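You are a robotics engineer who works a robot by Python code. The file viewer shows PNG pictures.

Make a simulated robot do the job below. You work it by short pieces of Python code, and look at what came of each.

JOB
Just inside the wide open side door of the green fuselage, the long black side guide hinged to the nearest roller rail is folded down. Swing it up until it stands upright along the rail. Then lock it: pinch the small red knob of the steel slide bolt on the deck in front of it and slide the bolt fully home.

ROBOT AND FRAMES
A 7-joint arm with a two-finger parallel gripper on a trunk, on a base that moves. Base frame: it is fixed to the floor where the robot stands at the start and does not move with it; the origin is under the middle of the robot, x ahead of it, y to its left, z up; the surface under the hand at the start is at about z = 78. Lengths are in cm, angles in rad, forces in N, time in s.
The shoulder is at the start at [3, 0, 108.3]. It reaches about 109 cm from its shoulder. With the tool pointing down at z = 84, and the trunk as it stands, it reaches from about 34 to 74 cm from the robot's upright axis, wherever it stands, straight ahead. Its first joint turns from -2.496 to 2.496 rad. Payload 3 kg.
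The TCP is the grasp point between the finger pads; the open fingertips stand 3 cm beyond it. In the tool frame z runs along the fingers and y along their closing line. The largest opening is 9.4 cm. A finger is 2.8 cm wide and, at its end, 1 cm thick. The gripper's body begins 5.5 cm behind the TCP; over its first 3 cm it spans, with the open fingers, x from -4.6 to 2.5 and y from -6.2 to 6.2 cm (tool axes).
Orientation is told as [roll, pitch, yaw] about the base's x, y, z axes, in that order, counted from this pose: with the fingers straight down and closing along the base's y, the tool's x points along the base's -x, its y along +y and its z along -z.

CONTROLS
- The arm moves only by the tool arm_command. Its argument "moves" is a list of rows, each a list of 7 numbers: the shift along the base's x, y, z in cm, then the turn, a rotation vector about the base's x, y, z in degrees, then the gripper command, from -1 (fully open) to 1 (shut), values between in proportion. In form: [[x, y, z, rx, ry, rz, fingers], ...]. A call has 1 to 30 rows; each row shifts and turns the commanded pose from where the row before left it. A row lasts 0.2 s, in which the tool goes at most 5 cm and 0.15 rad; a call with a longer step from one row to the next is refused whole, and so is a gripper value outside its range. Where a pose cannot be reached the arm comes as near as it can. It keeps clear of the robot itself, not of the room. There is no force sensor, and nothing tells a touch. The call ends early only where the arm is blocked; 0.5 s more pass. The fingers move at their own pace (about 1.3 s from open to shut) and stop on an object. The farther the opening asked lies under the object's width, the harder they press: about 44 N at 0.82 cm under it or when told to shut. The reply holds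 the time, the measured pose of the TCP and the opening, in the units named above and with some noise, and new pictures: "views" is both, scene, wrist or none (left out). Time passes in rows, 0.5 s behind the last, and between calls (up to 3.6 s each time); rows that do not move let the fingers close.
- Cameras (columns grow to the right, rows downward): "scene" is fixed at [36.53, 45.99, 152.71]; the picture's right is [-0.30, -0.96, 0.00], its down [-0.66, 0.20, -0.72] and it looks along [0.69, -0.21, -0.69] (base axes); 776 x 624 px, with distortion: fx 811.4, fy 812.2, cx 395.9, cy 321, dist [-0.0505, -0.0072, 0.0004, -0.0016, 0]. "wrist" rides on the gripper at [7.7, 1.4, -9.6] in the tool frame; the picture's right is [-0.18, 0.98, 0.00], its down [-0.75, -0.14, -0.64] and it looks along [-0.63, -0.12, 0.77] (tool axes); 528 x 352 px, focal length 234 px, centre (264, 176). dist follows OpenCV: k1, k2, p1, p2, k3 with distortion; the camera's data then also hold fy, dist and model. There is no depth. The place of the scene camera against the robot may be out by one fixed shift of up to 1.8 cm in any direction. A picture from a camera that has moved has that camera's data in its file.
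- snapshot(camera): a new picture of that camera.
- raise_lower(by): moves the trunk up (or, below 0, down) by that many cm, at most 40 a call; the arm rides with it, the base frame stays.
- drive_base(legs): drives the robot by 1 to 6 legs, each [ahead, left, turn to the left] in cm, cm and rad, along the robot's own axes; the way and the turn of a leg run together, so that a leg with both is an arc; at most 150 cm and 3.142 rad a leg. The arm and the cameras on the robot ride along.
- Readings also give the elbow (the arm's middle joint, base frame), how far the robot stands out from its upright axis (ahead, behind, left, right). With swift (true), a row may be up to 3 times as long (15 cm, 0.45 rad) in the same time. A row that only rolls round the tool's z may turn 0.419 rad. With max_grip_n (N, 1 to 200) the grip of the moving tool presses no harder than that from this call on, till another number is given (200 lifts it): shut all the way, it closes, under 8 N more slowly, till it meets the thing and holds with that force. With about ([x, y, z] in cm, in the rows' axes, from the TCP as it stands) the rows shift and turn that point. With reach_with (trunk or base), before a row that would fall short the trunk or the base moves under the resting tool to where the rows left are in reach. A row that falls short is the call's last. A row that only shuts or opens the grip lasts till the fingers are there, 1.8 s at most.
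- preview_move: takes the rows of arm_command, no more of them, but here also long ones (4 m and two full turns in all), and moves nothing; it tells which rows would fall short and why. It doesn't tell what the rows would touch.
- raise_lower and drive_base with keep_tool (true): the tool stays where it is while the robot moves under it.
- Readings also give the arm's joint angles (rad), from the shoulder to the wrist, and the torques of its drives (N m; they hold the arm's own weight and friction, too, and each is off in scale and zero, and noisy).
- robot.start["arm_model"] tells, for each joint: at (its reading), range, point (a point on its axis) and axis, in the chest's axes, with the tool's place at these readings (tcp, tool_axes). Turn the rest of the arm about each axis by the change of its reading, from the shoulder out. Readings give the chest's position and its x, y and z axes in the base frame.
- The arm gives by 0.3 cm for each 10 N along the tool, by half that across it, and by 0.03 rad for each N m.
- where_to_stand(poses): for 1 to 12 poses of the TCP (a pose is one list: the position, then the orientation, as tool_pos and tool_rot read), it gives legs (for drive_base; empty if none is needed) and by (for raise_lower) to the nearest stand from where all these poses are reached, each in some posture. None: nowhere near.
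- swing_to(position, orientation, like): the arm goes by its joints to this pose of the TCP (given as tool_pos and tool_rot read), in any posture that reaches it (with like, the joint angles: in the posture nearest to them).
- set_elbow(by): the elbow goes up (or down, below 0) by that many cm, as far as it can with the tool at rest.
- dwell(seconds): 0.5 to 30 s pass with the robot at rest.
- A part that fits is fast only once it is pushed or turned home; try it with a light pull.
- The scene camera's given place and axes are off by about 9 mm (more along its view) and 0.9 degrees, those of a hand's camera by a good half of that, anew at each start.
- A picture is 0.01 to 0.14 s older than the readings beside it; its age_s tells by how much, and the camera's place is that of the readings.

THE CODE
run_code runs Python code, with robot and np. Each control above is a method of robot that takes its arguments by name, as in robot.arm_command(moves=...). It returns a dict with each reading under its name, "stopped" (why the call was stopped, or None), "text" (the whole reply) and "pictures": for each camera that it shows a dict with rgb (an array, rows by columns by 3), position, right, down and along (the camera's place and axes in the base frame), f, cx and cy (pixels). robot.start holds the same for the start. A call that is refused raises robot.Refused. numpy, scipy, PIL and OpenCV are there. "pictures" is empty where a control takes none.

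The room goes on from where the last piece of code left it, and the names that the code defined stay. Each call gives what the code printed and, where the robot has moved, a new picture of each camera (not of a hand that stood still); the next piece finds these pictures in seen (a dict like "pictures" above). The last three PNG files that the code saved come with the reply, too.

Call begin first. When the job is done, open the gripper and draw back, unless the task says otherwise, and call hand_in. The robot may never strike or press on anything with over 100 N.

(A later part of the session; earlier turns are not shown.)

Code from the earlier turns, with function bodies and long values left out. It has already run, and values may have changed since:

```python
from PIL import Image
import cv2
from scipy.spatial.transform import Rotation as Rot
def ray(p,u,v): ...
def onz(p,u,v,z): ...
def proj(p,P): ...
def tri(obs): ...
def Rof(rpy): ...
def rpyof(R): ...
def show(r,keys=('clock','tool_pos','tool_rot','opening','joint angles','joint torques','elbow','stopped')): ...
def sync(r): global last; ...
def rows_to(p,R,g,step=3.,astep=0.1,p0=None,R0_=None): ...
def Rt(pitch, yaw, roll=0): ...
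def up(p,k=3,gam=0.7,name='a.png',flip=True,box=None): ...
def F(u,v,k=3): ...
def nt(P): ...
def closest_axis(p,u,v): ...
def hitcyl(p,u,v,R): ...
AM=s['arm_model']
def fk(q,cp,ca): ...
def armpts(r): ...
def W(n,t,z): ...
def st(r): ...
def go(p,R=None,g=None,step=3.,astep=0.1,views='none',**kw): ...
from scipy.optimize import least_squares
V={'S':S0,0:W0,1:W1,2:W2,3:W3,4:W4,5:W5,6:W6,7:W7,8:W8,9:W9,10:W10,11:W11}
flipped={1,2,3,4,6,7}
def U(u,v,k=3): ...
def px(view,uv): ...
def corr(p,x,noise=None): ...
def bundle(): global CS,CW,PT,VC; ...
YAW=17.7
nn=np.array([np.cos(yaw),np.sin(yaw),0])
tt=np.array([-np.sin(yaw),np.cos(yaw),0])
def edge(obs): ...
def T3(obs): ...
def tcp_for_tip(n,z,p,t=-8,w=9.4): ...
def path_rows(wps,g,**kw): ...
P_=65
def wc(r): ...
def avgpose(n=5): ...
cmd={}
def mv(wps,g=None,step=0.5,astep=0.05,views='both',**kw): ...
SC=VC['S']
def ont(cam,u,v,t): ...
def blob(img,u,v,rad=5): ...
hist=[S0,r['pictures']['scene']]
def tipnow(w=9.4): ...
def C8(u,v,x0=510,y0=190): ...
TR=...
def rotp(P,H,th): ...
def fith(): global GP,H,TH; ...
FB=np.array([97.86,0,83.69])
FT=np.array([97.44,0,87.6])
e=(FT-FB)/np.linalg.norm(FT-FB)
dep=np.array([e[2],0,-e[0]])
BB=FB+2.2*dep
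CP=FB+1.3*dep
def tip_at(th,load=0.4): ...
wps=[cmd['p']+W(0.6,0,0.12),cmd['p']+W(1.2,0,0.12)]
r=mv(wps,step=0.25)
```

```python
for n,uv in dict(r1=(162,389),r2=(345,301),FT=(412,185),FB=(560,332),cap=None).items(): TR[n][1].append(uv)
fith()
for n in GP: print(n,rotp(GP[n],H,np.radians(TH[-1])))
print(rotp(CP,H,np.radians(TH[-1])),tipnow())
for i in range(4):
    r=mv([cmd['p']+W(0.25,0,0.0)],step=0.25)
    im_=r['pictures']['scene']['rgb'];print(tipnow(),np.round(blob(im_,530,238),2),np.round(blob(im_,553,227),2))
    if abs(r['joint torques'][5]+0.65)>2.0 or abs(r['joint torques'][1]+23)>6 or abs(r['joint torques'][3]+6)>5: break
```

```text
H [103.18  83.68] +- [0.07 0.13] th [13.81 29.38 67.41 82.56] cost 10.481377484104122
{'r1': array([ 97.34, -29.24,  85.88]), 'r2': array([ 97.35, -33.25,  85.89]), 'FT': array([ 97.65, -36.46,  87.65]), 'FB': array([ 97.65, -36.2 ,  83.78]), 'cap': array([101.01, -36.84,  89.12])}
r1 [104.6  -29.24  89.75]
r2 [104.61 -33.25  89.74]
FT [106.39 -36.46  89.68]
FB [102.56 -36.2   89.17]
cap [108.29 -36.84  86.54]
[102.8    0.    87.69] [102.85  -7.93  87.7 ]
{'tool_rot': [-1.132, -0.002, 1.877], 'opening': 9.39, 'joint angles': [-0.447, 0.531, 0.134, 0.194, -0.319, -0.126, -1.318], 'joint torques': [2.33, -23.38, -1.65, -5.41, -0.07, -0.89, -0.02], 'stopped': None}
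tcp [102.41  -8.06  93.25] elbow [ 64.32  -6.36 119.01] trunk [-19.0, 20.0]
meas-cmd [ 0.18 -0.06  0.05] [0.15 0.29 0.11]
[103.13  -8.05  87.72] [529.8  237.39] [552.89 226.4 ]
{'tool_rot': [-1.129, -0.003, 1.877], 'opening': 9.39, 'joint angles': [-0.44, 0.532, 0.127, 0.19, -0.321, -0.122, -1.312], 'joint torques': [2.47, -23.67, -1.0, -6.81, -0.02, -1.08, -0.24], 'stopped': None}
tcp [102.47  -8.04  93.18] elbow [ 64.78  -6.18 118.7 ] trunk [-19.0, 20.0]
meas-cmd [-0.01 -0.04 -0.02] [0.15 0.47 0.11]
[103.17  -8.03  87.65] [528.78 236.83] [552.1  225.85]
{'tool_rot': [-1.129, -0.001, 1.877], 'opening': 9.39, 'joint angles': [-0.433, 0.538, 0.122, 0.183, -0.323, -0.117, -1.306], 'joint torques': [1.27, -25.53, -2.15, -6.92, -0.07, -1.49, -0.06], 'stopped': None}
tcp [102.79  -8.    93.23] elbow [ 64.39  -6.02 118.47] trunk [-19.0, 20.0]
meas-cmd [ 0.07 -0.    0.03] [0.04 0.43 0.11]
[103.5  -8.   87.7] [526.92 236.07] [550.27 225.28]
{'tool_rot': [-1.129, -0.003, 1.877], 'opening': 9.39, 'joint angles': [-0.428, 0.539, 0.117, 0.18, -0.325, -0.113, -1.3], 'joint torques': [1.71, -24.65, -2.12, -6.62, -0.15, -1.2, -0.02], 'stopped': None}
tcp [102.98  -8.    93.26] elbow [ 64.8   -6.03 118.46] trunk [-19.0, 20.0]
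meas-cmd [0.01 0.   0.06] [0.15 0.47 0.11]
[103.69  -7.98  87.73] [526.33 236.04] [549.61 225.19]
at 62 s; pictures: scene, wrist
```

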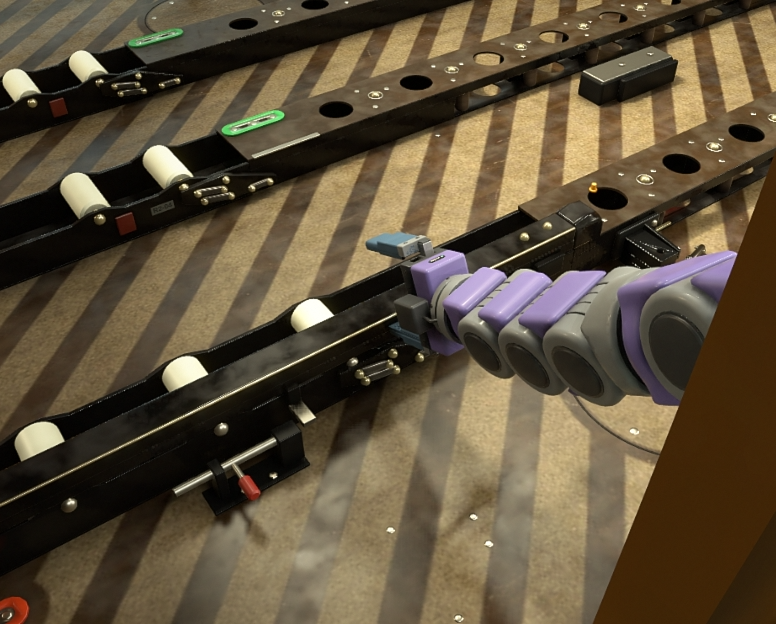

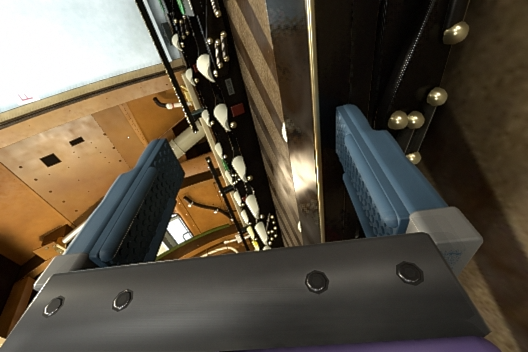

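```python
def angle(img,guess):
    th=guess
    for it in range(4):
        obs=[]
        for n in ('r1','r2'):
            u,v=proj(SC,W(*rotp(GP[n],H,np.radians(th))))[0]
            u,v=int(round(u)),int(round(v));rad=6
            a=img[v-rad:v+rad+1,u-rad:u+rad+1].astype(float).mean(2)
            yy,xx=np.mgrid[-rad:rad+1,-rad:rad+1]
            w=np.clip(a-95,0,40)*(xx**2+yy**2<=36)
            obs.append([u+(w*xx).sum()/w.sum(),v+(w*yy).sum()/w.sum()])
        obs=np.array(obs)
        f=lambda x:(np.array([proj(SC,W(*rotp(GP[n],H,np.radians(x[0]))))[0] for n in ('r1','r2')])-obs).ravel()
        th=least_squares(f,[th]).x[0]
    return round(th,1),obs.ravel()
print(angle(hist[-1]['rgb'],82),angle(im_,93))
for i in range(6):
    r=mv([cmd['p']+W(0.2,0,-0.02)],step=0.25)
    im_=r['pictures']['scene']['rgb'];print(tipnow(),angle(im_,95))
    if abs(r['joint torques'][5]+0.65)>2.2 or abs(r['joint torques'][1]+23)>7 or abs(r['joint torques'][3]+6)>6: break
```

```text
(np.float64(82.6), array([530.16, 237.13, 552.96, 226.17])) (np.float64(91.8), array([524.41, 235.43, 547.45, 224.63]))
{'tool_rot': [-1.128, -0.002, 1.876], 'opening': 9.39, 'joint angles': [-0.424, 0.541, 0.115, 0.178, -0.326, -0.112, -1.297], 'joint torques': [1.17, -31.53, -1.47, -10.13, 0.07, -5.02, -0.01], 'stopped': None}
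tcp [102.99  -8.    93.26] elbow [ 64.35  -5.96 118.21] trunk [-19.0, 20.0]
meas-cmd [-0.18 -0.    0.08] [0.08 0.51 0.06]
[103.69  -7.99  87.73] (np.float64(91.9), array([524.4 , 235.42, 547.43, 224.63]))
at 62 s; pictures: scene, wrist
```

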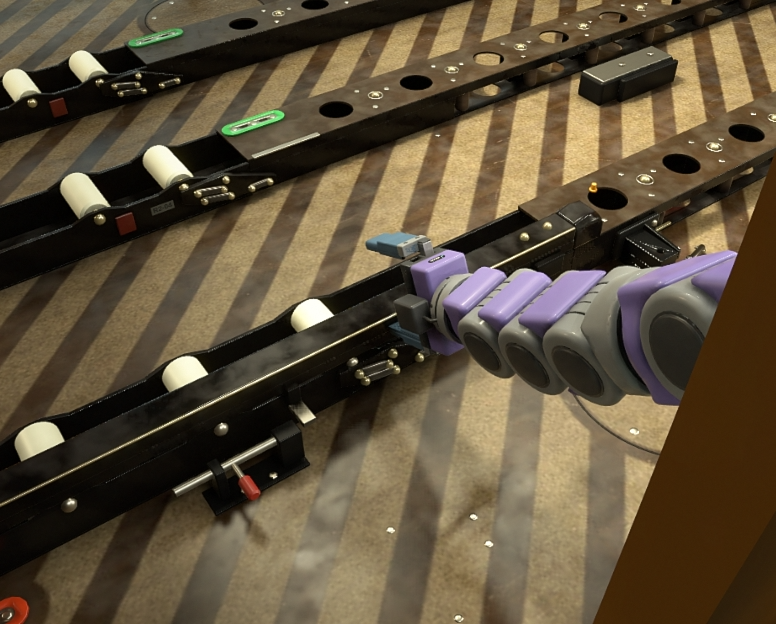

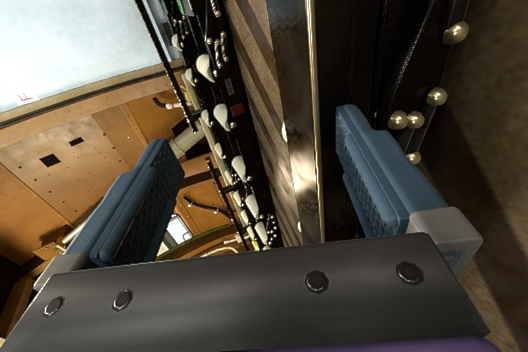

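```python
r=mv([cmd['p']+W(-2,0,0),cmd['p']+W(-10,0,2)],step=1.0)
print(angle(r['pictures']['scene']['rgb'],92))
RK=Rt(50,YAW,0)
wps=[(W(88,-2,94),Rt(52,YAW,-45)),(W(88,6,92),RK),(W(89,15.7,89),RK),(W(95.3,15.7,83.2),RK),(W(95.3,10.5,83.2),RK)]
print(robot.preview_move(moves=path_rows(wps,-1,step=3,astep=.12))['text'])
```

```text
{'tool_rot': [-1.132, 0.001, 1.876], 'opening': 9.39, 'joint angles': [-0.531, 0.435, 0.265, 0.353, -0.307, -0.241, -1.583], 'joint torques': [1.95, -21.06, -3.18, -3.99, -0.31, -0.83, -0.13], 'stopped': None}
tcp [93.2  -8.05 95.15] elbow [ 60.74  -8.26 125.34] trunk [-19.0, 20.0]
meas-cmd [ 0.02 -0.05 -0.03] [-0.01  0.24  0.06]
(np.float64(91.8), array([524.42, 235.42, 547.46, 224.64]))
every row is in reach
at 65 s; pictures: scene, wrist
```

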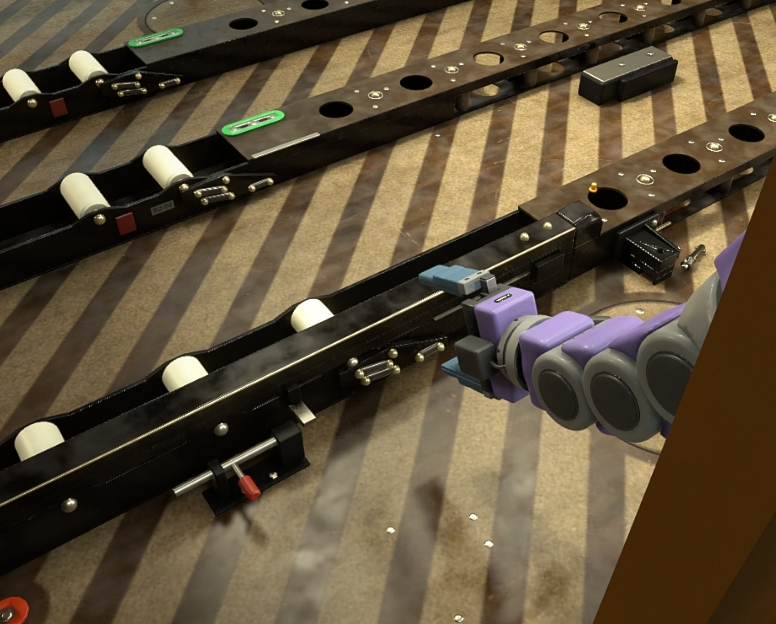

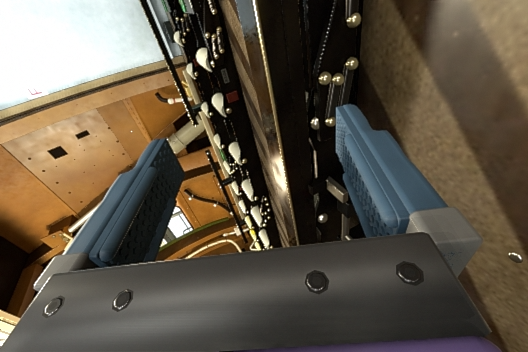

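```python
Sup=r['pictures']['scene']
up(Sup,k=8,gam=.55,flip=False,box=(160,380,350,530),name='c.png')
r=mv([(W(89,-4,92),Rt(55,YAW,-45)),(W(90,2,89),RK)],step=2.5,astep=.1,views='none')
r=mv([(W(90.5,9,86),RK)],step=1.5,astep=.1)
V[15]=r['pictures']['wrist'];VC[15]=wc(r);flipped.add(15)
up(V[15],gam=.55)
```

```text
{'tool_rot': [0.001, -0.872, 0.307], 'opening': 9.39, 'joint angles': [-0.784, 0.442, 0.311, 0.328, -0.019, -0.136, -0.173], 'joint torques': [1.31, -20.8, -3.33, -4.31, -0.43, -0.71, -0.12], 'stopped': None}
tcp [90.01  1.94 89.07] elbow [ 60.57   0.36 124.15] trunk [-18.2, 20.8]
meas-cmd [ 0.01 -0.06  0.07] [ 0.02  0.05 -0.07]
{'tool_rot': [-0.002, -0.873, 0.308], 'opening': 9.39, 'joint angles': [-0.937, 0.487, 0.3, 0.281, 0.192, -0.115, -0.206], 'joint torques': [1.1, -19.99, -2.44, -5.36, -0.38, -0.45, -0.03], 'stopped': None}
tcp [90.52  9.14 86.02] elbow [ 59.43   7.57 120.08] trunk [-18.2, 20.8]
meas-cmd [0.02 0.14 0.02] [-0.06 -0.04 -0.14]
at 71 s; pictures: scene, wrist, c.png, a.png
```

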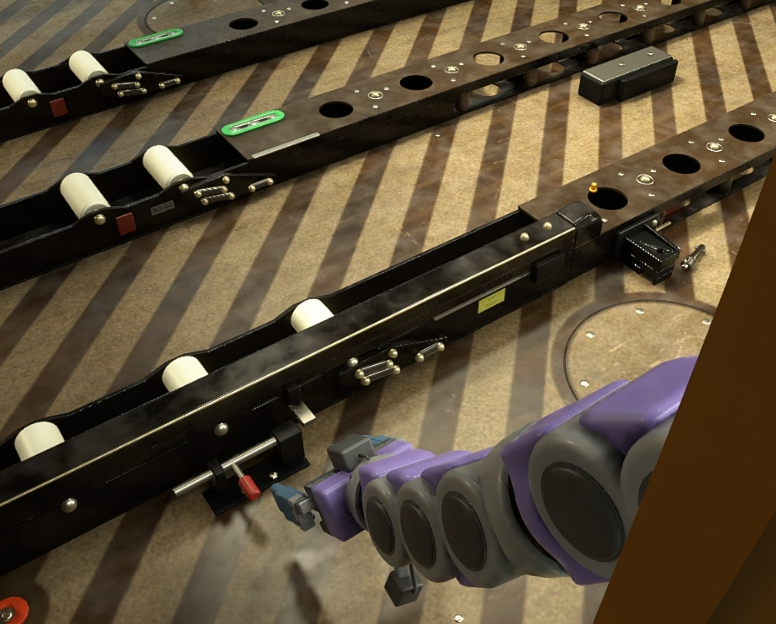

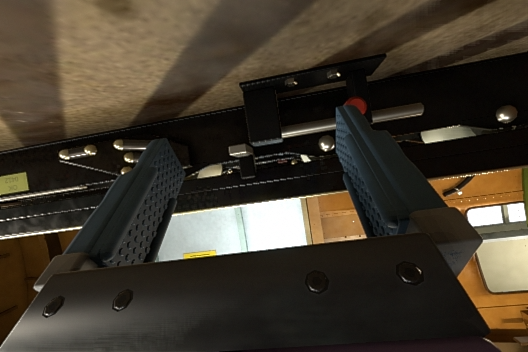

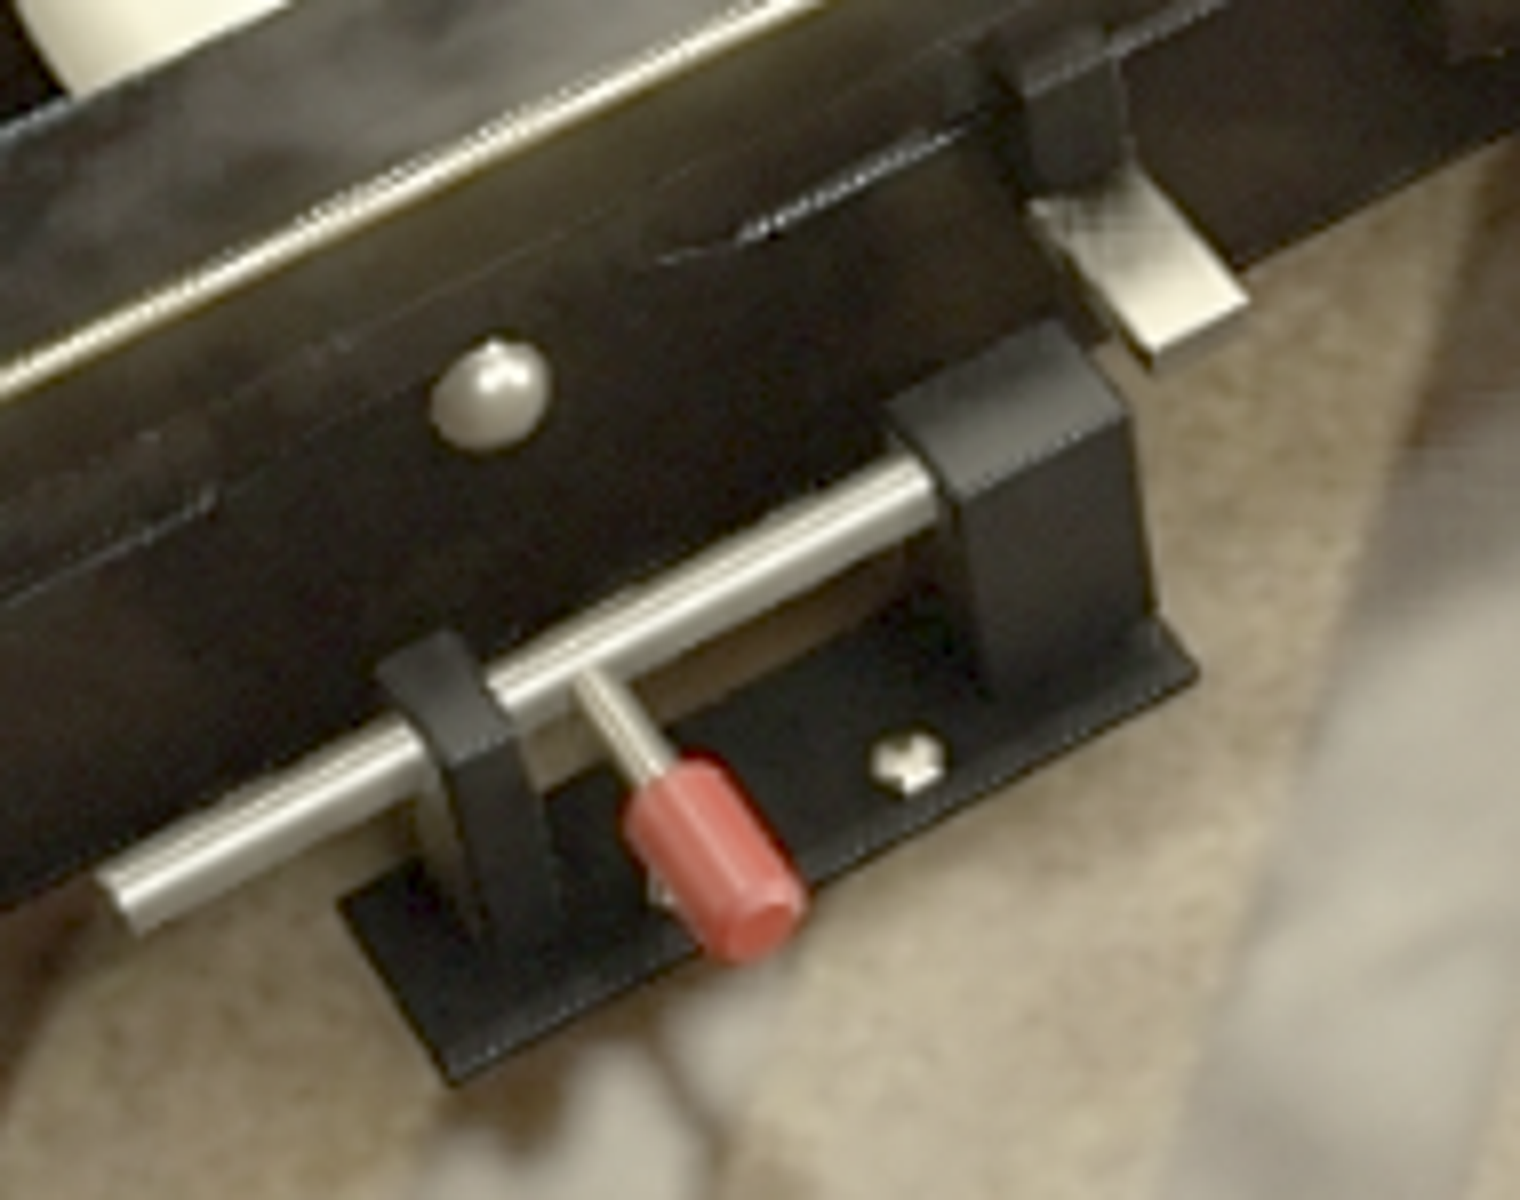

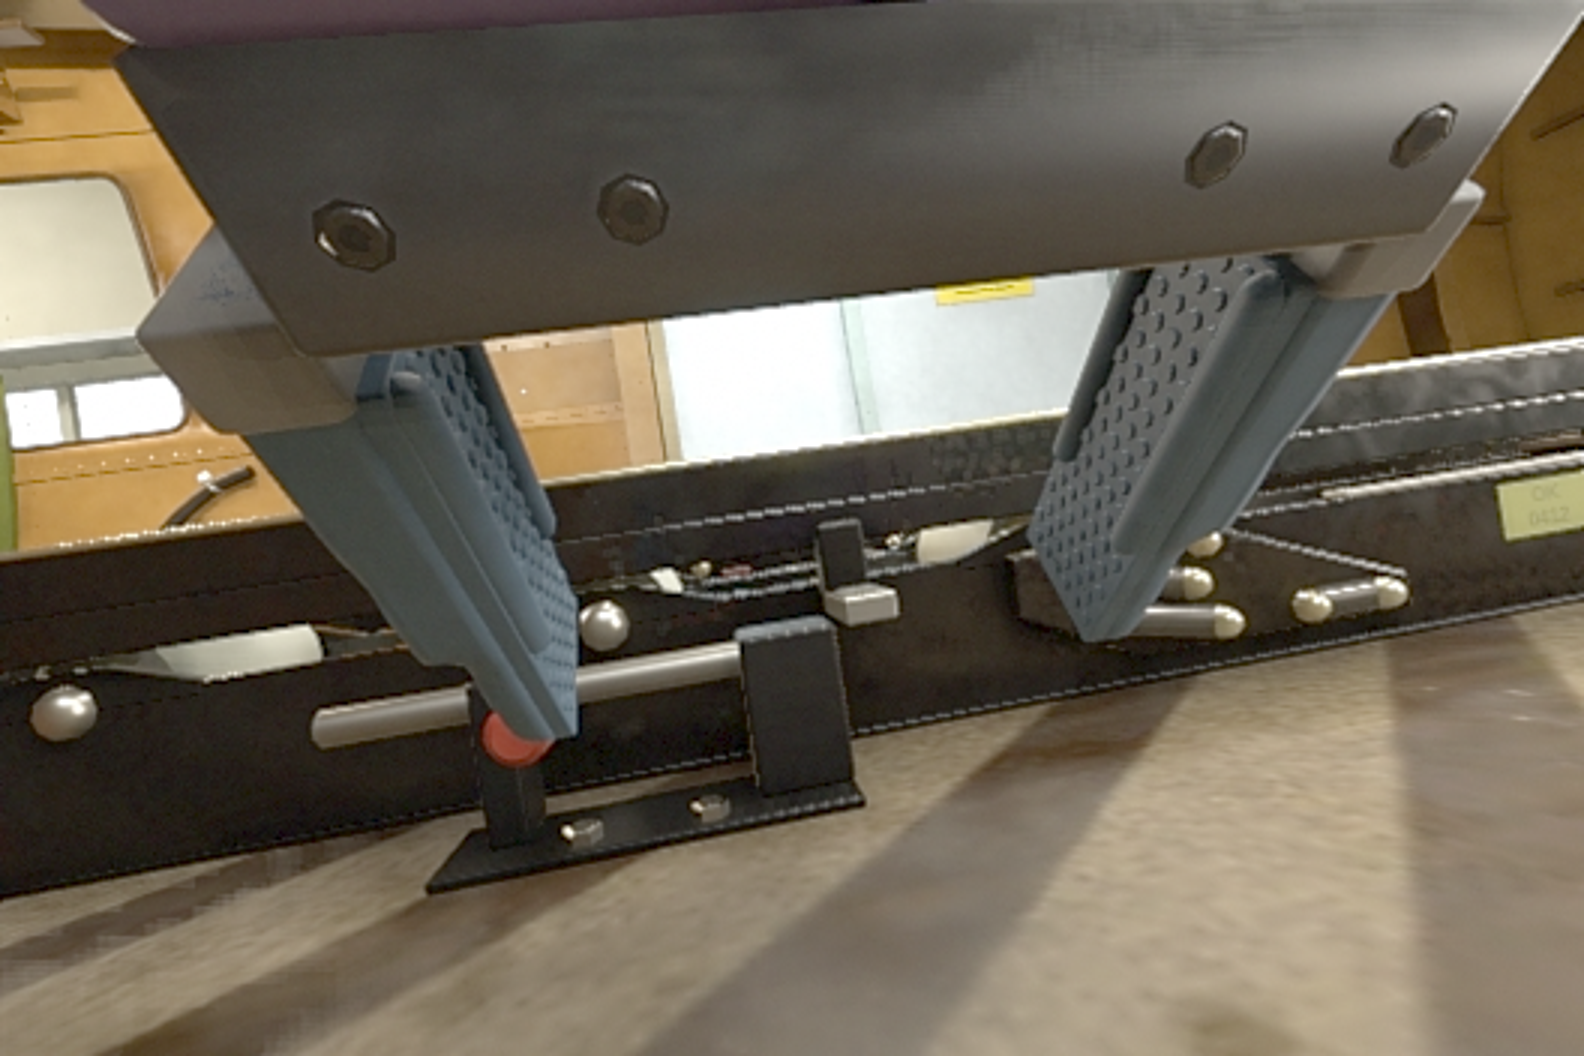

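```python
def T3b(obs):
    X,e=tri(obs);return nt(X),np.abs(e).max().round(1)
def Cc(u,v): return (160+u/8-.5,380+v/8-.5)
for n,(a,b) in dict(knobend=((764,927),(517,738)),postTL=((968,497),(742,641)),postTR=((1130,410),(833,628)),tabL=((1155,352),(840,605)),tabR=((1248,298),(897,597)),boltend=((120,903),(318,729)),plFR=((1199,672),(864,800))).items():
    print(n,T3b([(SC,*Cc(*a)),(VC[15],*F(*b))]))
r=mv([(W(88,4,95),RK)],step=2.5,views='none')
r=robot.swing_to(position=list(W(88,5,95)),orientation=list(rpyof(Rt(48,YAW,0))),like=[0.1,0.42,-0.5,0.28,-1.0,0.1,1.5]);sync(r);show(r);st(r)
```

```text
knobend (array([95.35, 15.8 , 82.45]), np.float64(0.8))
postTL (array([99.41, 10.46, 83.14]), np.float64(0.8))
postTR (array([99.54,  7.82, 83.04]), np.float64(0.2))
tabL (array([99.73,  7.37, 83.67]), np.float64(1.4))
tabR (array([99.89,  5.69, 83.59]), np.float64(0.2))
boltend (array([100.29,  22.47,  82.59]), np.float64(1.1))
plFR (array([98.39,  7.84, 78.38]), np.float64(0.5))
{'tool_rot': [-0.004, -0.874, 0.311], 'opening': 9.39, 'joint angles': [-0.827, 0.374, 0.36, 0.372, 0.182, -0.147, -0.482], 'joint torques': [0.32, -20.21, -4.52, -4.48, -0.57, -0.68, -0.08], 'stopped': None}
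tcp [87.94  3.94 94.92] elbow [ 58.38   0.19 129.56] trunk [-18.2, 20.8]
meas-cmd [-0.06 -0.06 -0.08] [-0.12 -0.12 -0.06]
{'clock': 76.7, 'tool_pos': [82.3, 31.43, 94.91], 'tool_rot': [-0.004, -0.832, 0.313], 'opening': 9.39, 'joint angles': [-1.236, 0.379, 0.632, 0.272, -2.777, 0.059, 2.274], 'joint torques': [1.01, -16.29, -6.48, -4.33, -0.33, 0.87, -0.16], 'elbow': [52.29, 19.05, 127.75], 'stopped': None}
tcp [87.96  4.92 94.91] elbow [ 55.61   2.25 127.75] trunk [-18.2, 20.8]
at 77 s; pictures: scene, wrist
```

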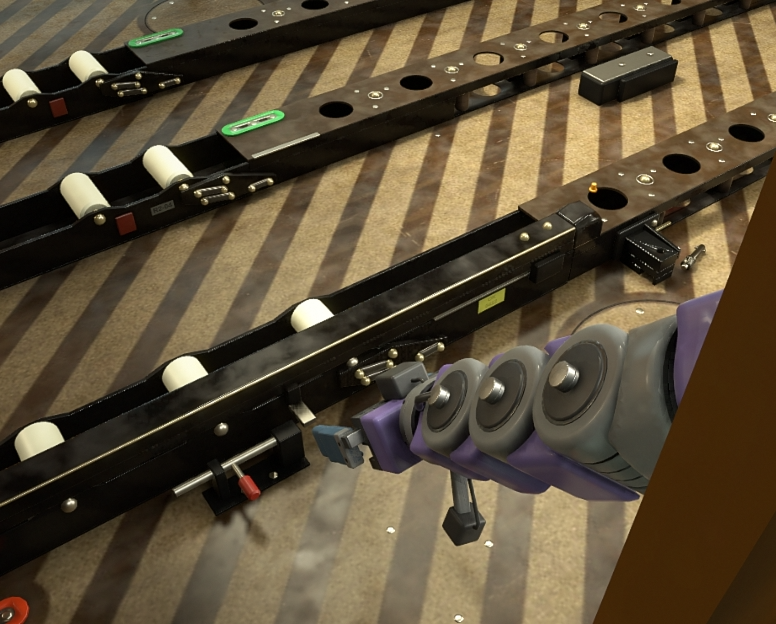

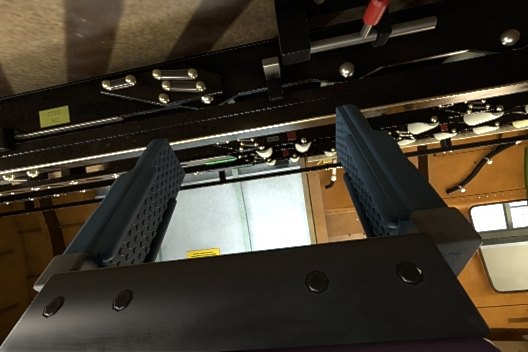

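```python
# q, tcp(base), elbow(base), robot x, trunk down travel
def wold(n,t,z):
    a=np.radians(18.6);return [n*np.cos(a)-t*np.sin(a),n*np.sin(a)+t*np.cos(a),z]
D=[([-0.464,0.321,0.0,0.291,0.002,0.335,0.464],[57.12,27.35,102.37],[41.38,19.29,140.92],0,-17.5),
([-0.389,0.278,-0.152,0.424,-0.073,0.002,0.433],[62.03,29.86,102.32],[36.35,21.46,139.98],0,-17.5),
([-0.838,0.297,0.443,0.216,-0.358,0.415,-1.703],[59.88,20.21,105.97],[42.23,9.78,140.75],0,-17.5),
([-0.604,0.293,0.363,0.246,-0.401,0.476,-2.875],[55.97,9.84,106.04],[43.42,5.17,142.09],0,-17.5),
([-0.164,0.243,0.084,0.503,-0.258,-0.063,-0.042],[75.98,10.19,101.99],[54.26,2.31,142.07],14.2,-17.8),
([0.105,0.428,-0.541,0.236,-0.408,0.103,1.056],[78.76,36.2,90.0],[53.43,21.89,125.49],14.2,-18),
([0.227,0.565,-0.525,0.173,-1.525,0.147,1.791],[83.77,35.59,83.91],[56.18,17.64,115.82],14.2,-18.1),
([-0.391,0.356,-0.045,0.4,-2.883,0.124,3.032],[83.56,28.13,97.99],[56.07,18.51,133.48],14.2,-18.1),
([-0.358,0.302,0.082,0.363,-0.166,0.087,-1.543],[83.12,19.58,103.93],[57.47,10.55,141.29],14.2,-18.5),
([0.173,0.496,-0.138,0.145,0.058,0.056,-2.648],wold(99.76,-29.97,99.03),wold(62.78,-21.12,125.14),14.2,-17.8),
([-0.806,0.506,0.216,0.183,-0.244,-0.024,-2.588],wold(99.81,8.24,95.04),wold(62.77,5.21,123.27),14.2,-17.8),
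([-0.539,0.501,0.236,0.318,-0.286,-0.26,-1.491],W(93.18,-7.79,88.16),W(61.59,-6.89,118.54),14.2,-18.2),
([-0.428,0.539,0.117,0.18,-0.325,-0.113,-1.3],W(102.98,-8,93.26),W(64.8,-6.03,118.46),14.2,-19),
([-0.937,0.487,0.3,0.281,0.192,-0.115,-0.206],W(90.52,9.14,86.02),W(59.43,7.57,120.08),14.2,-18.2),
([-1.236,0.379,0.632,0.272,-2.777,0.059,2.274],[82.3,31.43,94.91],[52.29,19.05,127.75],14.2,-18.2)]
def rv(a): return Rot.from_rotvec(a).as_matrix()
ex,ey,ez=np.eye(3)
def FK(q,L,b=(14.2,0.15),dz=0.7):
    p=np.array([b[0]+3,b[1],108.3+dz]);Rm=rv(-ez*q[0]);P=[p]
    def adv(l):
        nonlocal p; p=p+Rm@ez*l;P.append(p)
    adv(L[0])
    for i in range(3): Rm=Rm@rv(ey*q[1]);adv(L[1] if i<2 else L[2])
    for i in range(2): Rm=Rm@rv(ex*q[2]);adv(L[3] if i<1 else L[4])
    for i in range(4): Rm=Rm@rv(ey*q[3]);adv(L[5] if i<3 else L[6])
    Rm=Rm@rv(ez*q[4])
    for i in range(3): Rm=Rm@rv(ey*q[5]);adv(L[7] if i<2 else L[8])
    Rm=Rm@rv(ez*q[6])
    return np.array(P),Rm
best=None
for ei in (7,8,9):
    def res(L):
        o=[]
        for q,tp,el,bx,tr in D:
            P,_=FK(q,L,(bx,0.1),-tr-17.5);o+=list(P[-1]-tp)+list((P[ei]-el)*.7)
        return np.r_[o,(L-np.array([10,9,9,7,7,7,12,6,20]))*.03]
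    sol=least_squares(res,np.array([10,9,9,7,7,7,12,6,20.]));print(ei,sol.cost,sol.x)
    if best is None or sol.cost<best[0]: best=(sol.cost,ei,sol.x)
_,EI,LL=best
for q in (D[-1][0],D[-2][0],D[6][0]):
    P,Rm=FK(q,LL);print(np.array([nt(p) for p in P]).T,rpyof(Rm))
```

```text
7 167.57474451229788 [-7.63 12.76 -0.35 11.37 16.44  3.05 14.56  5.36 17.78]
8 38.8937744620268 [ 0.95 10.36  0.61 11.84  3.14  9.07  5.91  7.55 17.29]
9 3.7069651832209374 [ 8.96  6.8   6.97  6.28  6.89  6.93 12.33  7.38 19.33]
[[ 16.43  16.43  17.94  20.75  24.54  30.27  36.66  43.31  49.71  55.39
   63.45  68.51  73.79  88.13]
 [ -5.09  -5.09  -3.07   0.66   5.72   7.17   4.74   3.01   2.12   2.14
    3.79   4.45   4.78   4.78]
 [109.   117.96 124.27 129.21 132.14 134.27 135.14 134.3  131.8  127.82
  118.64 113.31 108.16  95.2 ]] [-0.   -0.84  0.31]
[[ 16.43  16.43  19.01  23.56  29.16  35.08  41.94  48.74  54.9   59.95
   66.24  70.7   75.79  90.63]
 [ -5.09  -5.09  -3.22   0.09   4.16   6.16   6.33   6.62   7.01   7.46
    8.31   8.65   8.81   8.79]
 [109.   117.96 123.97 127.79 128.55 129.21 129.83 128.52 125.38 120.66
  110.09 104.22  98.88  86.48]] [ 0.   -0.87  0.3 ]
[[ 16.43  16.43  19.56  24.85  30.79  37.04  43.01  48.81  54.21  59.07
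   66.46  71.34  76.55  90.81]
 [ -5.09  -5.09  -6.95 -10.08 -13.61 -13.66 -10.26  -6.81  -3.45  -0.26
    4.93   7.05   8.14   8.24]
 [109.   117.96 123.7  126.6  125.74 125.06 124.64 123.04 120.3  116.52
  108.13 103.01  97.9   84.84]] [-0.   -0.83  0.32]
at 77 s; pictures: none, as the robot has not moved
```

```python
RNG=np.array(AM['range'])
def IK(P,R,q3,q0=None,b=(14.2,.15),dz=.7):
    q0=np.array([-0.5-q3*1.3,.5,q3,.2,0.3,-.1,0]) if q0 is None else np.array(q0)
    idx=[0,1,3,4,5,6]
    def full(x): q=np.zeros(7);q[idx]=x;q[2]=q3;return q
    def res(x):
        Pp,Rm=FK(full(x),LL,b,dz);return np.r_[Pp[-1]-P,30*Rot.from_matrix(Rm@R.T).as_rotvec()]
    sol=least_squares(res,np.clip(q0[idx],RNG[idx,0]+1e-3,RNG[idx,1]-1e-3),bounds=(RNG[idx,0],RNG[idx,1]))
    return full(sol.x),np.linalg.norm(sol.fun)
def clear(q,b=(14.2,.15),dz=.7):
    P,_=FK(q,LL,b,dz);Q=np.array([nt(p) for p in P]);Q=np.vstack([Q,(Q[1:]+Q[:-1])/2])
    dn=np.maximum(0,np.maximum(30-Q[:,0],Q[:,0]-55));dt=np.maximum(0,18.2-Q[:,1])
    return np.hypot(dn,dt).min()
def Rk(p,tilt): return rv(nn*np.radians(tilt))@Rt(p,YAW,0)
print(nt(Rk(50,20)[:,2]))
for p,tilt in ((50,0),(50,20),(55,0),(45,20)):
  print('pitch',p,'tilt',tilt)
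  for q3 in (-.5,-.3,-.15,0,.15,.3):
    q,e=IK(W(95.3,15.8,83.2),Rk(p,tilt),q3);print(q,round(e,2),round(clear(q),1),nt(FK(q,LL)[0][EI]))
```

```text
[ 0.77  0.22 -0.6 ]
pitch 50 tilt 0
[ 0.14  0.65 -0.5   0.09  1.68 -0.19 -1.62] 3.03 13.9 [ 58.98   3.39 112.11]
[-0.19  0.61 -0.3   0.11  1.69 -0.15 -1.51] 0.0 12.8 [ 61.38   7.05 112.37]
[-0.43  0.58 -0.15  0.15  1.47 -0.12 -1.22] 0.0 11.0 [ 61.99   9.4  114.17]
[-0.65  0.57  0.    0.17  1.31 -0.09 -1.08] 0.0 9.0 [ 61.8   11.15 114.57]
[-0.87  0.58  0.15  0.15  1.37 -0.06 -1.15] 0.0 6.9 [ 60.84  12.64 113.95]
[-1.11  0.62  0.3   0.1   2.57 -0.04 -2.3 ] 0.0 4.6 [ 58.83  14.07 111.78]
pitch 50 tilt 20
[ 0.23  0.65 -0.5   0.1   1.53 -0.1  -1.24] 2.64 17.7 [ 59.3   -0.4  111.63]
[-0.11  0.6  -0.3   0.14  1.   -0.06 -0.58] 0.0 16.8 [ 62.     2.88 112.62]
[-0.34  0.57 -0.15  0.18  0.31 -0.07  0.14] 0.0 15.0 [ 62.74   5.15 114.25]
[-0.56  0.56  0.    0.19 -0.09 -0.08  0.52] 0.0 13.0 [ 62.71   6.81 114.68]
[-0.78  0.57  0.15  0.18 -0.49 -0.08  0.89] 0.0 10.8 [ 61.94   8.28 114.27]
[-1.01  0.6   0.3   0.14 -1.09 -0.08  1.53] 0.0 8.5 [ 60.19   9.9  112.66]
pitch 55 tilt 0
[ 0.13  0.65 -0.5   0.1   1.44 -0.2  -1.39] 2.94 13.5 [ 58.63   3.49 111.51]
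[-0.2   0.61 -0.3   0.13  1.35 -0.16 -1.17] 0.0 12.4 [ 60.92   7.26 111.73]
[-0.44  0.58 -0.15  0.17  1.11 -0.14 -0.86] 0.0 10.6 [ 61.49   9.64 113.35]
[-0.66  0.57  0.    0.18  0.92 -0.12 -0.68] 0.0 8.6 [ 61.29  11.38 113.7 ]
[-0.88  0.58  0.15  0.17  0.81 -0.09 -0.58] 0.0 6.6 [ 60.32  12.86 113.12]
[-1.12  0.62  0.3   0.12  1.01 -0.04 -0.74] 0.0 4.3 [ 58.3   14.31 111.11]
pitch 45 tilt 20
[ 0.24  0.65 -0.5   0.09  1.99 -0.1  -1.71] 2.9 18.4 [ 59.65  -0.84 112.18]
[-0.09  0.6  -0.3   0.12  2.03 -0.04 -1.63] 0.0 17.6 [ 62.47   2.22 112.97]
[-0.33  0.57 -0.15  0.16  0.28 -0.02  0.16] 0.0 15.7 [ 63.27   4.48 114.82]
[-0.54  0.56  0.    0.18 -0.68 -0.04  1.09] 0.0 13.6 [ 63.26   6.18 115.31]
[-0.76  0.57  0.15  0.16 -1.24 -0.05  1.63] 0.0 11.4 [ 62.49   7.69 114.87]
[-1.    0.6   0.3   0.12 -1.76 -0.09  2.19] 0.0 9.0 [ 60.76   9.33 113.12]
at 77 s; pictures: none, as the robot has not moved
```

```python
RK=Rk(56,15)
Pa=W(88,-2,96)
q,e=IK(Pa,RK,-0.12,q0=[-0.2,.4,0,.4,0,-.2,.3]);print(q,e,clear(q))
q_now=np.array(r['joint angles'])
for a in np.linspace(0,1,6):
    qq=q_now*(1-a)+q*a;print(round(clear(qq),1),nt(FK(qq,LL)[0][-1]))
r=robot.swing_to(position=list(Pa),orientation=list(rpyof(RK)),like=list(map(float,q)));sync(r);show(r);st(r);print(clear(r['joint angles']))
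```

```text
[-0.19  0.38 -0.12  0.43 -0.17 -0.24  0.49] 7.928060735426817e-15 22.710502163973935
11.0 [88.13  4.78 95.2 ]
13.3 [86.71  9.25 94.27]
15.9 [85.63 12.69 94.87]
18.7 [85.91 12.99 96.04]
21.0 [87.35  8.4  96.54]
22.7 [88. -2. 96.]
{'clock': 81.2, 'tool_pos': [84.35, 24.94, 96.06], 'tool_rot': [0.441, -0.927, -0.051], 'opening': 9.39, 'joint angles': [-0.99, 0.387, 0.648, 0.316, -0.909, -0.143, 0.389], 'joint torques': [1.25, -15.35, -5.88, -4.27, -0.25, -0.63, -0.1], 'elbow': [54.74, 9.62, 127.48], 'stopped': None}
tcp [87.94 -1.89 96.06] elbow [ 55.07  -7.48 127.48] trunk [-20.3, 18.7]
14.682482612678147
at 81 s; pictures: scene, wrist
```

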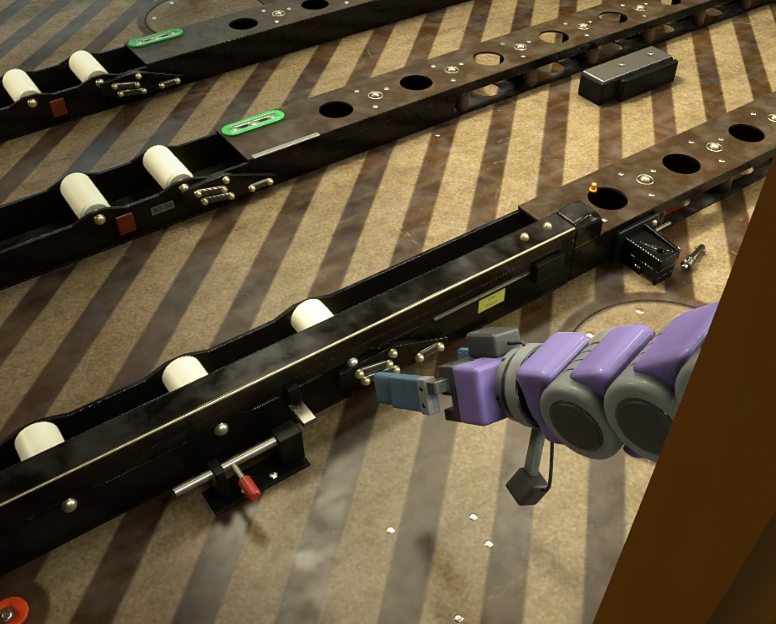

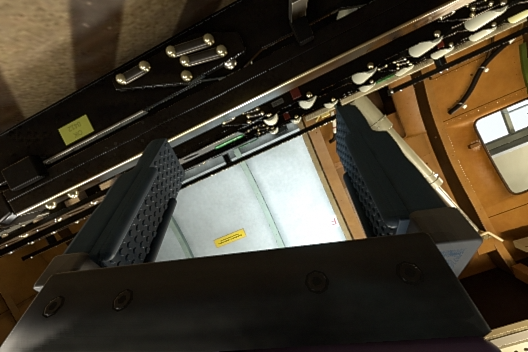

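```python
for q3 in (.63,.45,.3,.15,0,-.15,-.3):
    q,e=IK(Pa,RK,q3,q0=[-0.5-q3,.4,0,.4,-.3,-.2,.3],dz=2.8);print(q,round(e,2),round(clear(q),1),nt(FK(q,LL,dz=2.8)[0][EI]))
r=robot.set_elbow(by=8);sync(r);print(r['text']);st(r);print(clear(r['joint angles']))
```

```text
[-0.96  0.39  0.63  0.32 -0.87 -0.15  0.36] 0.0 15.0 [ 55.45  -7.31 127.49]
[-0.72  0.39  0.45  0.38 -0.6  -0.19  0.21] 0.0 17.9 [ 57.6   -8.46 128.7 ]
[-0.56  0.39  0.3   0.4  -0.46 -0.22  0.23] 0.0 19.9 [ 58.93  -8.14 129.44]
[-0.42  0.39  0.15  0.42 -0.34 -0.24  0.29] 0.0 21.8 [ 59.78  -7.16 129.93]
[-0.29  0.39  0.    0.42 -0.24 -0.25  0.39] 0.0 23.5 [ 60.07  -5.84 130.13]
[-0.16  0.39 -0.15  0.42 -0.14 -0.25  0.49] 0.0 22.7 [ 59.79  -4.49 130.  ]
[-0.03  0.39 -0.3   0.41 -0.04 -0.24  0.59] 0.0 21.7 [ 58.96  -3.41 129.56]
clock: 83.8
tool_pos: [84.53, 24.84, 95.98]
tool_rot: [0.442, -0.922, -0.053]
opening: 9.39
joint angles: [-0.609, 0.391, 0.353, 0.396, -0.508, -0.206, 0.216]
joint torques: [1.16, -19.9, -4.26, -3.95, -0.36, -0.7, -0.14]
elbow: [58.33, 10.0, 129.22]
out of reach, approached as far as the arm can: row 1
trunk travel left (down, up): [-20.4, 18.6]
robot x, y, heading: [14.29, 0.16, 0.006]
stands out: [75.1, 28.3, 31.2, 25.5]
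chest position: [14.43, 0.26, 119.73]
chest axes: [[1.0, 0.0013, -0.0028], [-0.0013, 1.0, -0.0019], [0.0028, 0.0019, 1.0]]
tcp [88.08 -2.04 95.98] elbow [ 58.61  -8.21 129.22] trunk [-20.4, 18.6]
19.209801426232715
at 84 s; pictures: scene, wrist
```

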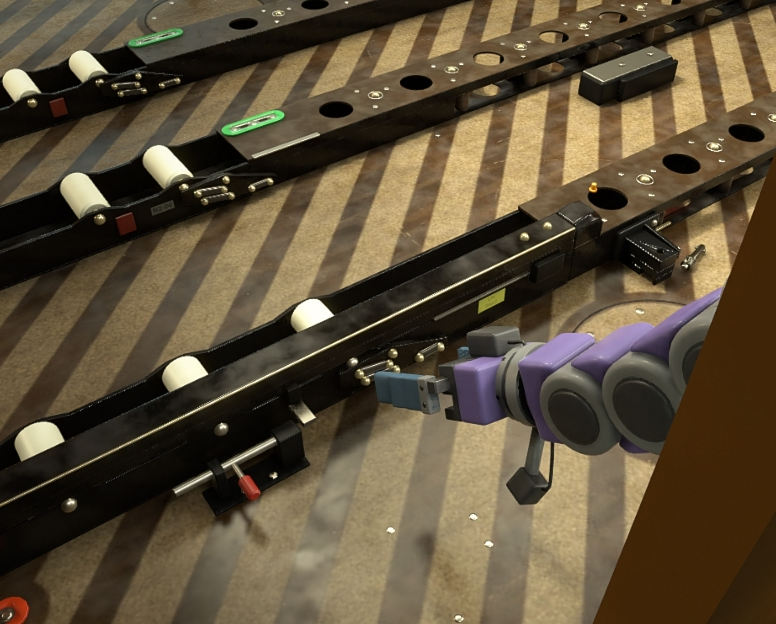

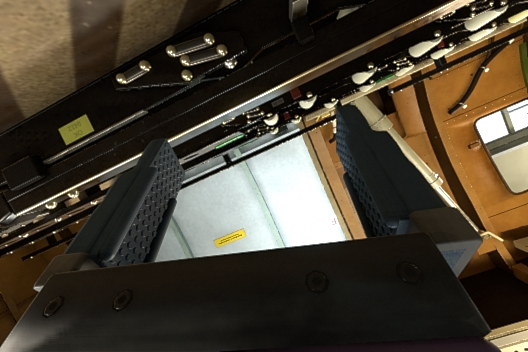

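```python
r=robot.raise_lower(by=-2);sync(r);show(r);st(r)
for i in range(2):
    r=robot.set_elbow(by=3);sync(r);show(r);st(r);print(clear(r['joint angles']))
```

```text
{'clock': 84.6, 'tool_pos': [84.49, 24.73, 94.07], 'tool_rot': [0.441, -0.926, -0.054], 'opening': 9.39, 'joint angles': [-0.623, 0.394, 0.365, 0.391, -0.524, -0.204, 0.223], 'joint torques': [0.89, -19.4, -4.34, -4.15, -0.45, -0.62, -0.07], 'elbow': [58.16, 9.99, 127.49], 'stopped': None}
tcp [88.01 -2.13 94.07] elbow [ 58.44  -8.17 127.49] trunk [-18.4, 20.6]
{'clock': 85.9, 'tool_pos': [84.45, 24.73, 93.95], 'tool_rot': [0.441, -0.926, -0.054], 'opening': 9.39, 'joint angles': [-0.548, 0.412, 0.278, 0.396, -0.457, -0.225, 0.267], 'joint torques': [0.97, -20.07, -2.6, -3.92, -0.21, -0.75, -0.16], 'elbow': [58.91, 10.69, 127.57], 'stopped': None}
tcp [87.97 -2.12 93.95] elbow [ 59.37  -7.73 127.57] trunk [-18.4, 20.6]
19.902244281120936
{'clock': 86.3, 'tool_pos': [84.45, 24.73, 93.98], 'tool_rot': [0.441, -0.926, -0.054], 'opening': 9.39, 'joint angles': [-0.548, 0.412, 0.278, 0.396, -0.457, -0.225, 0.267], 'joint torques': [1.03, -20.33, -2.41, -3.36, -0.28, -0.67, -0.09], 'elbow': [58.99, 10.94, 127.95], 'stopped': None}
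tcp [87.97 -2.12 93.98] elbow [ 59.52  -7.51 127.95] trunk [-20.5, 18.5]
19.902244281120936
at 86 s; pictures: scene, wrist
```

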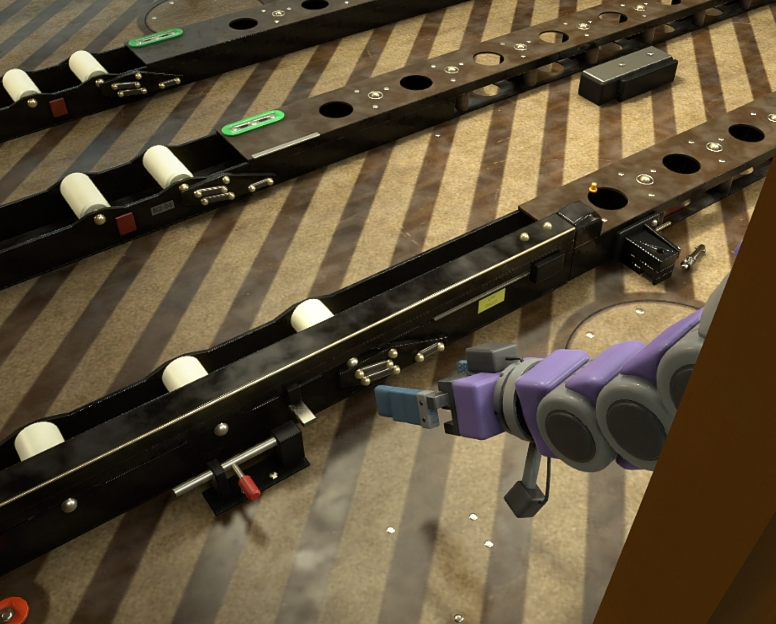

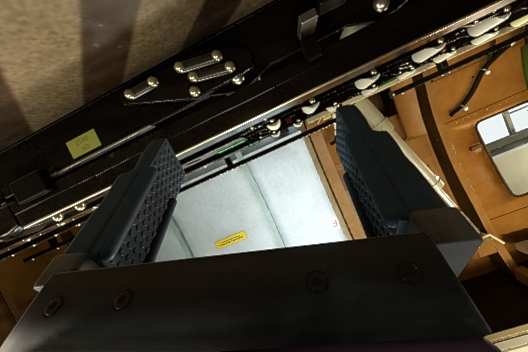

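```python
RK=Rk(55,22)
KN=W(96.6,15.75,82.5)
vv=rv(nn*np.radians(22))@np.array([0,0,-1.])
PG=KN-1.25*nn-0.7*vv;print(nt(PG))
PRE=PG-5*RK[:,2];print(nt(PRE))
cmd['p'],cmd['R'],tq=avgpose(3)
gop=lambda w: 1-2*w/9.4
print(robot.preview_move(moves=path_rows([(W(93,2,89),RK),(W(91.5,9,86.5),RK),(PRE,RK),(PG,RK),(PG-5.2*tt,RK)],-1,step=2))['text'])
for P in (W(93,2,89),W(92,6,87.5),W(91.5,10,86.5),W(91.3,12.5,86)):
    r=mv([(P,RK)],g=gop(5),step=1.5,views='none');c=clear(r['joint angles']);print('clear',c)
    if c<10: break
```

```text
[95.35 15.49 83.15]
[91.25 14.41 85.81]
every row is in reach
{'tool_rot': [0.616, -0.866, -0.184], 'opening': 5.01, 'joint angles': [-0.524, 0.496, 0.154, 0.302, -0.511, -0.201, 0.681], 'joint torques': [1.41, -20.81, -1.68, -3.5, 0.1, -0.6, -0.1], 'stopped': None}
tcp [93.11  2.15 88.93] elbow [ 62.42  -3.42 121.28] trunk [-19.7, 19.3]
meas-cmd [ 0.11  0.15 -0.07] [ 0.05 -0.21  0.01]
clear 19.520806862445557
{'tool_rot': [0.614, -0.866, -0.182], 'opening': 5.01, 'joint angles': [-0.618, 0.504, 0.169, 0.302, -0.407, -0.206, 0.627], 'joint torques': [1.54, -20.61, -1.08, -4.22, -0.13, -0.43, -0.06], 'stopped': None}
tcp [92.2   6.15 87.49] elbow [ 61.9    0.12 120.42] trunk [-19.7, 19.3]
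meas-cmd [ 0.2   0.15 -0.01] [-0.02 -0.2   0.03]
clear 17.54974786798893
{'tool_rot': [0.616, -0.866, -0.184], 'opening': 5.01, 'joint angles': [-0.702, 0.515, 0.175, 0.295, -0.309, -0.204, 0.593], 'joint torques': [0.93, -21.59, -1.38, -7.16, -0.01, -0.57, -0.28], 'stopped': None}
tcp [91.67 10.08 86.37] elbow [ 61.32   3.6  119.27] trunk [-19.7, 19.3]
meas-cmd [ 0.17  0.08 -0.13] [ 0.05 -0.21  0.01]
clear 14.976874496961264
{'tool_rot': [0.616, -0.866, -0.184], 'opening': 5.01, 'joint angles': [-0.754, 0.52, 0.176, 0.288, -0.248, -0.201, 0.574], 'joint torques': [1.86, -21.59, -1.49, -5.19, -0.13, -0.73, -0.23], 'stopped': None}
tcp [91.24 12.46 86.02] elbow [ 60.68   5.91 118.77] trunk [-19.7, 19.3]
meas-cmd [-0.06 -0.04  0.02] [ 0.05 -0.21  0.01]
clear 12.894752194503672
at 93 s; pictures: scene, wrist
```

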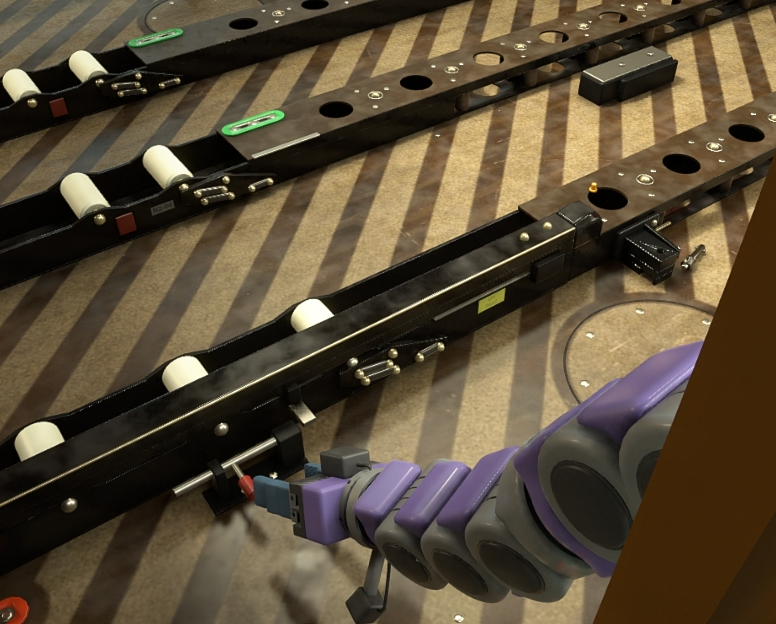

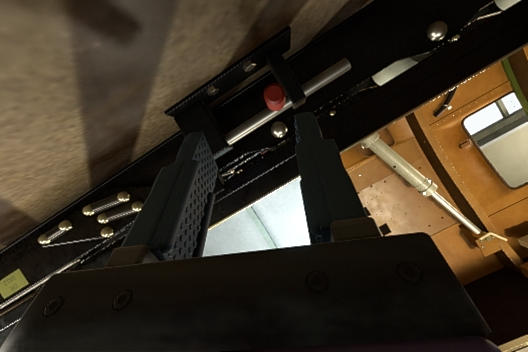

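```python
r=mv([(PRE,RK)],step=1.0);print('clear',clear(r['joint angles']))
def overlay(r,pts,name='a.png',k=3,gam=.5):
    cam=wc(r);a=(255*(cam['rgb']/255.)**gam).astype(np.uint8)
    a=cv2.resize(a,None,fx=k,fy=k,interpolation=cv2.INTER_CUBIC)
    for P in pts:
        u,v=(proj(cam,P)[0]+.5)*k;cv2.circle(a,(int(u),int(v)),4,(0,255,0),1)
    Image.fromarray(np.ascontiguousarray(a[::-1,::-1])).save(name)
overlay(r,[W(95.35,15.75,82.5),W(97.9,15.75,82.5),PT['plFR'],PT['plFL'],PT['prL'],PT['prR'],PT['rb2']])
```

```text
{'tool_rot': [0.616, -0.866, -0.182], 'opening': 5.01, 'joint angles': [-0.791, 0.527, 0.176, 0.279, -0.201, -0.194, 0.564], 'joint torques': [1.33, -22.29, -1.52, -4.64, -0.23, -0.65, -0.01], 'stopped': None}
tcp [91.11 14.42 85.86] elbow [ 60.55   7.52 118.24] trunk [-19.7, 19.3]
meas-cmd [-0.15  0.01  0.05] [ 0.05 -0.21  0.12]
clear 11.396129248235031
at 93 s; pictures: scene, wrist, a.png
```

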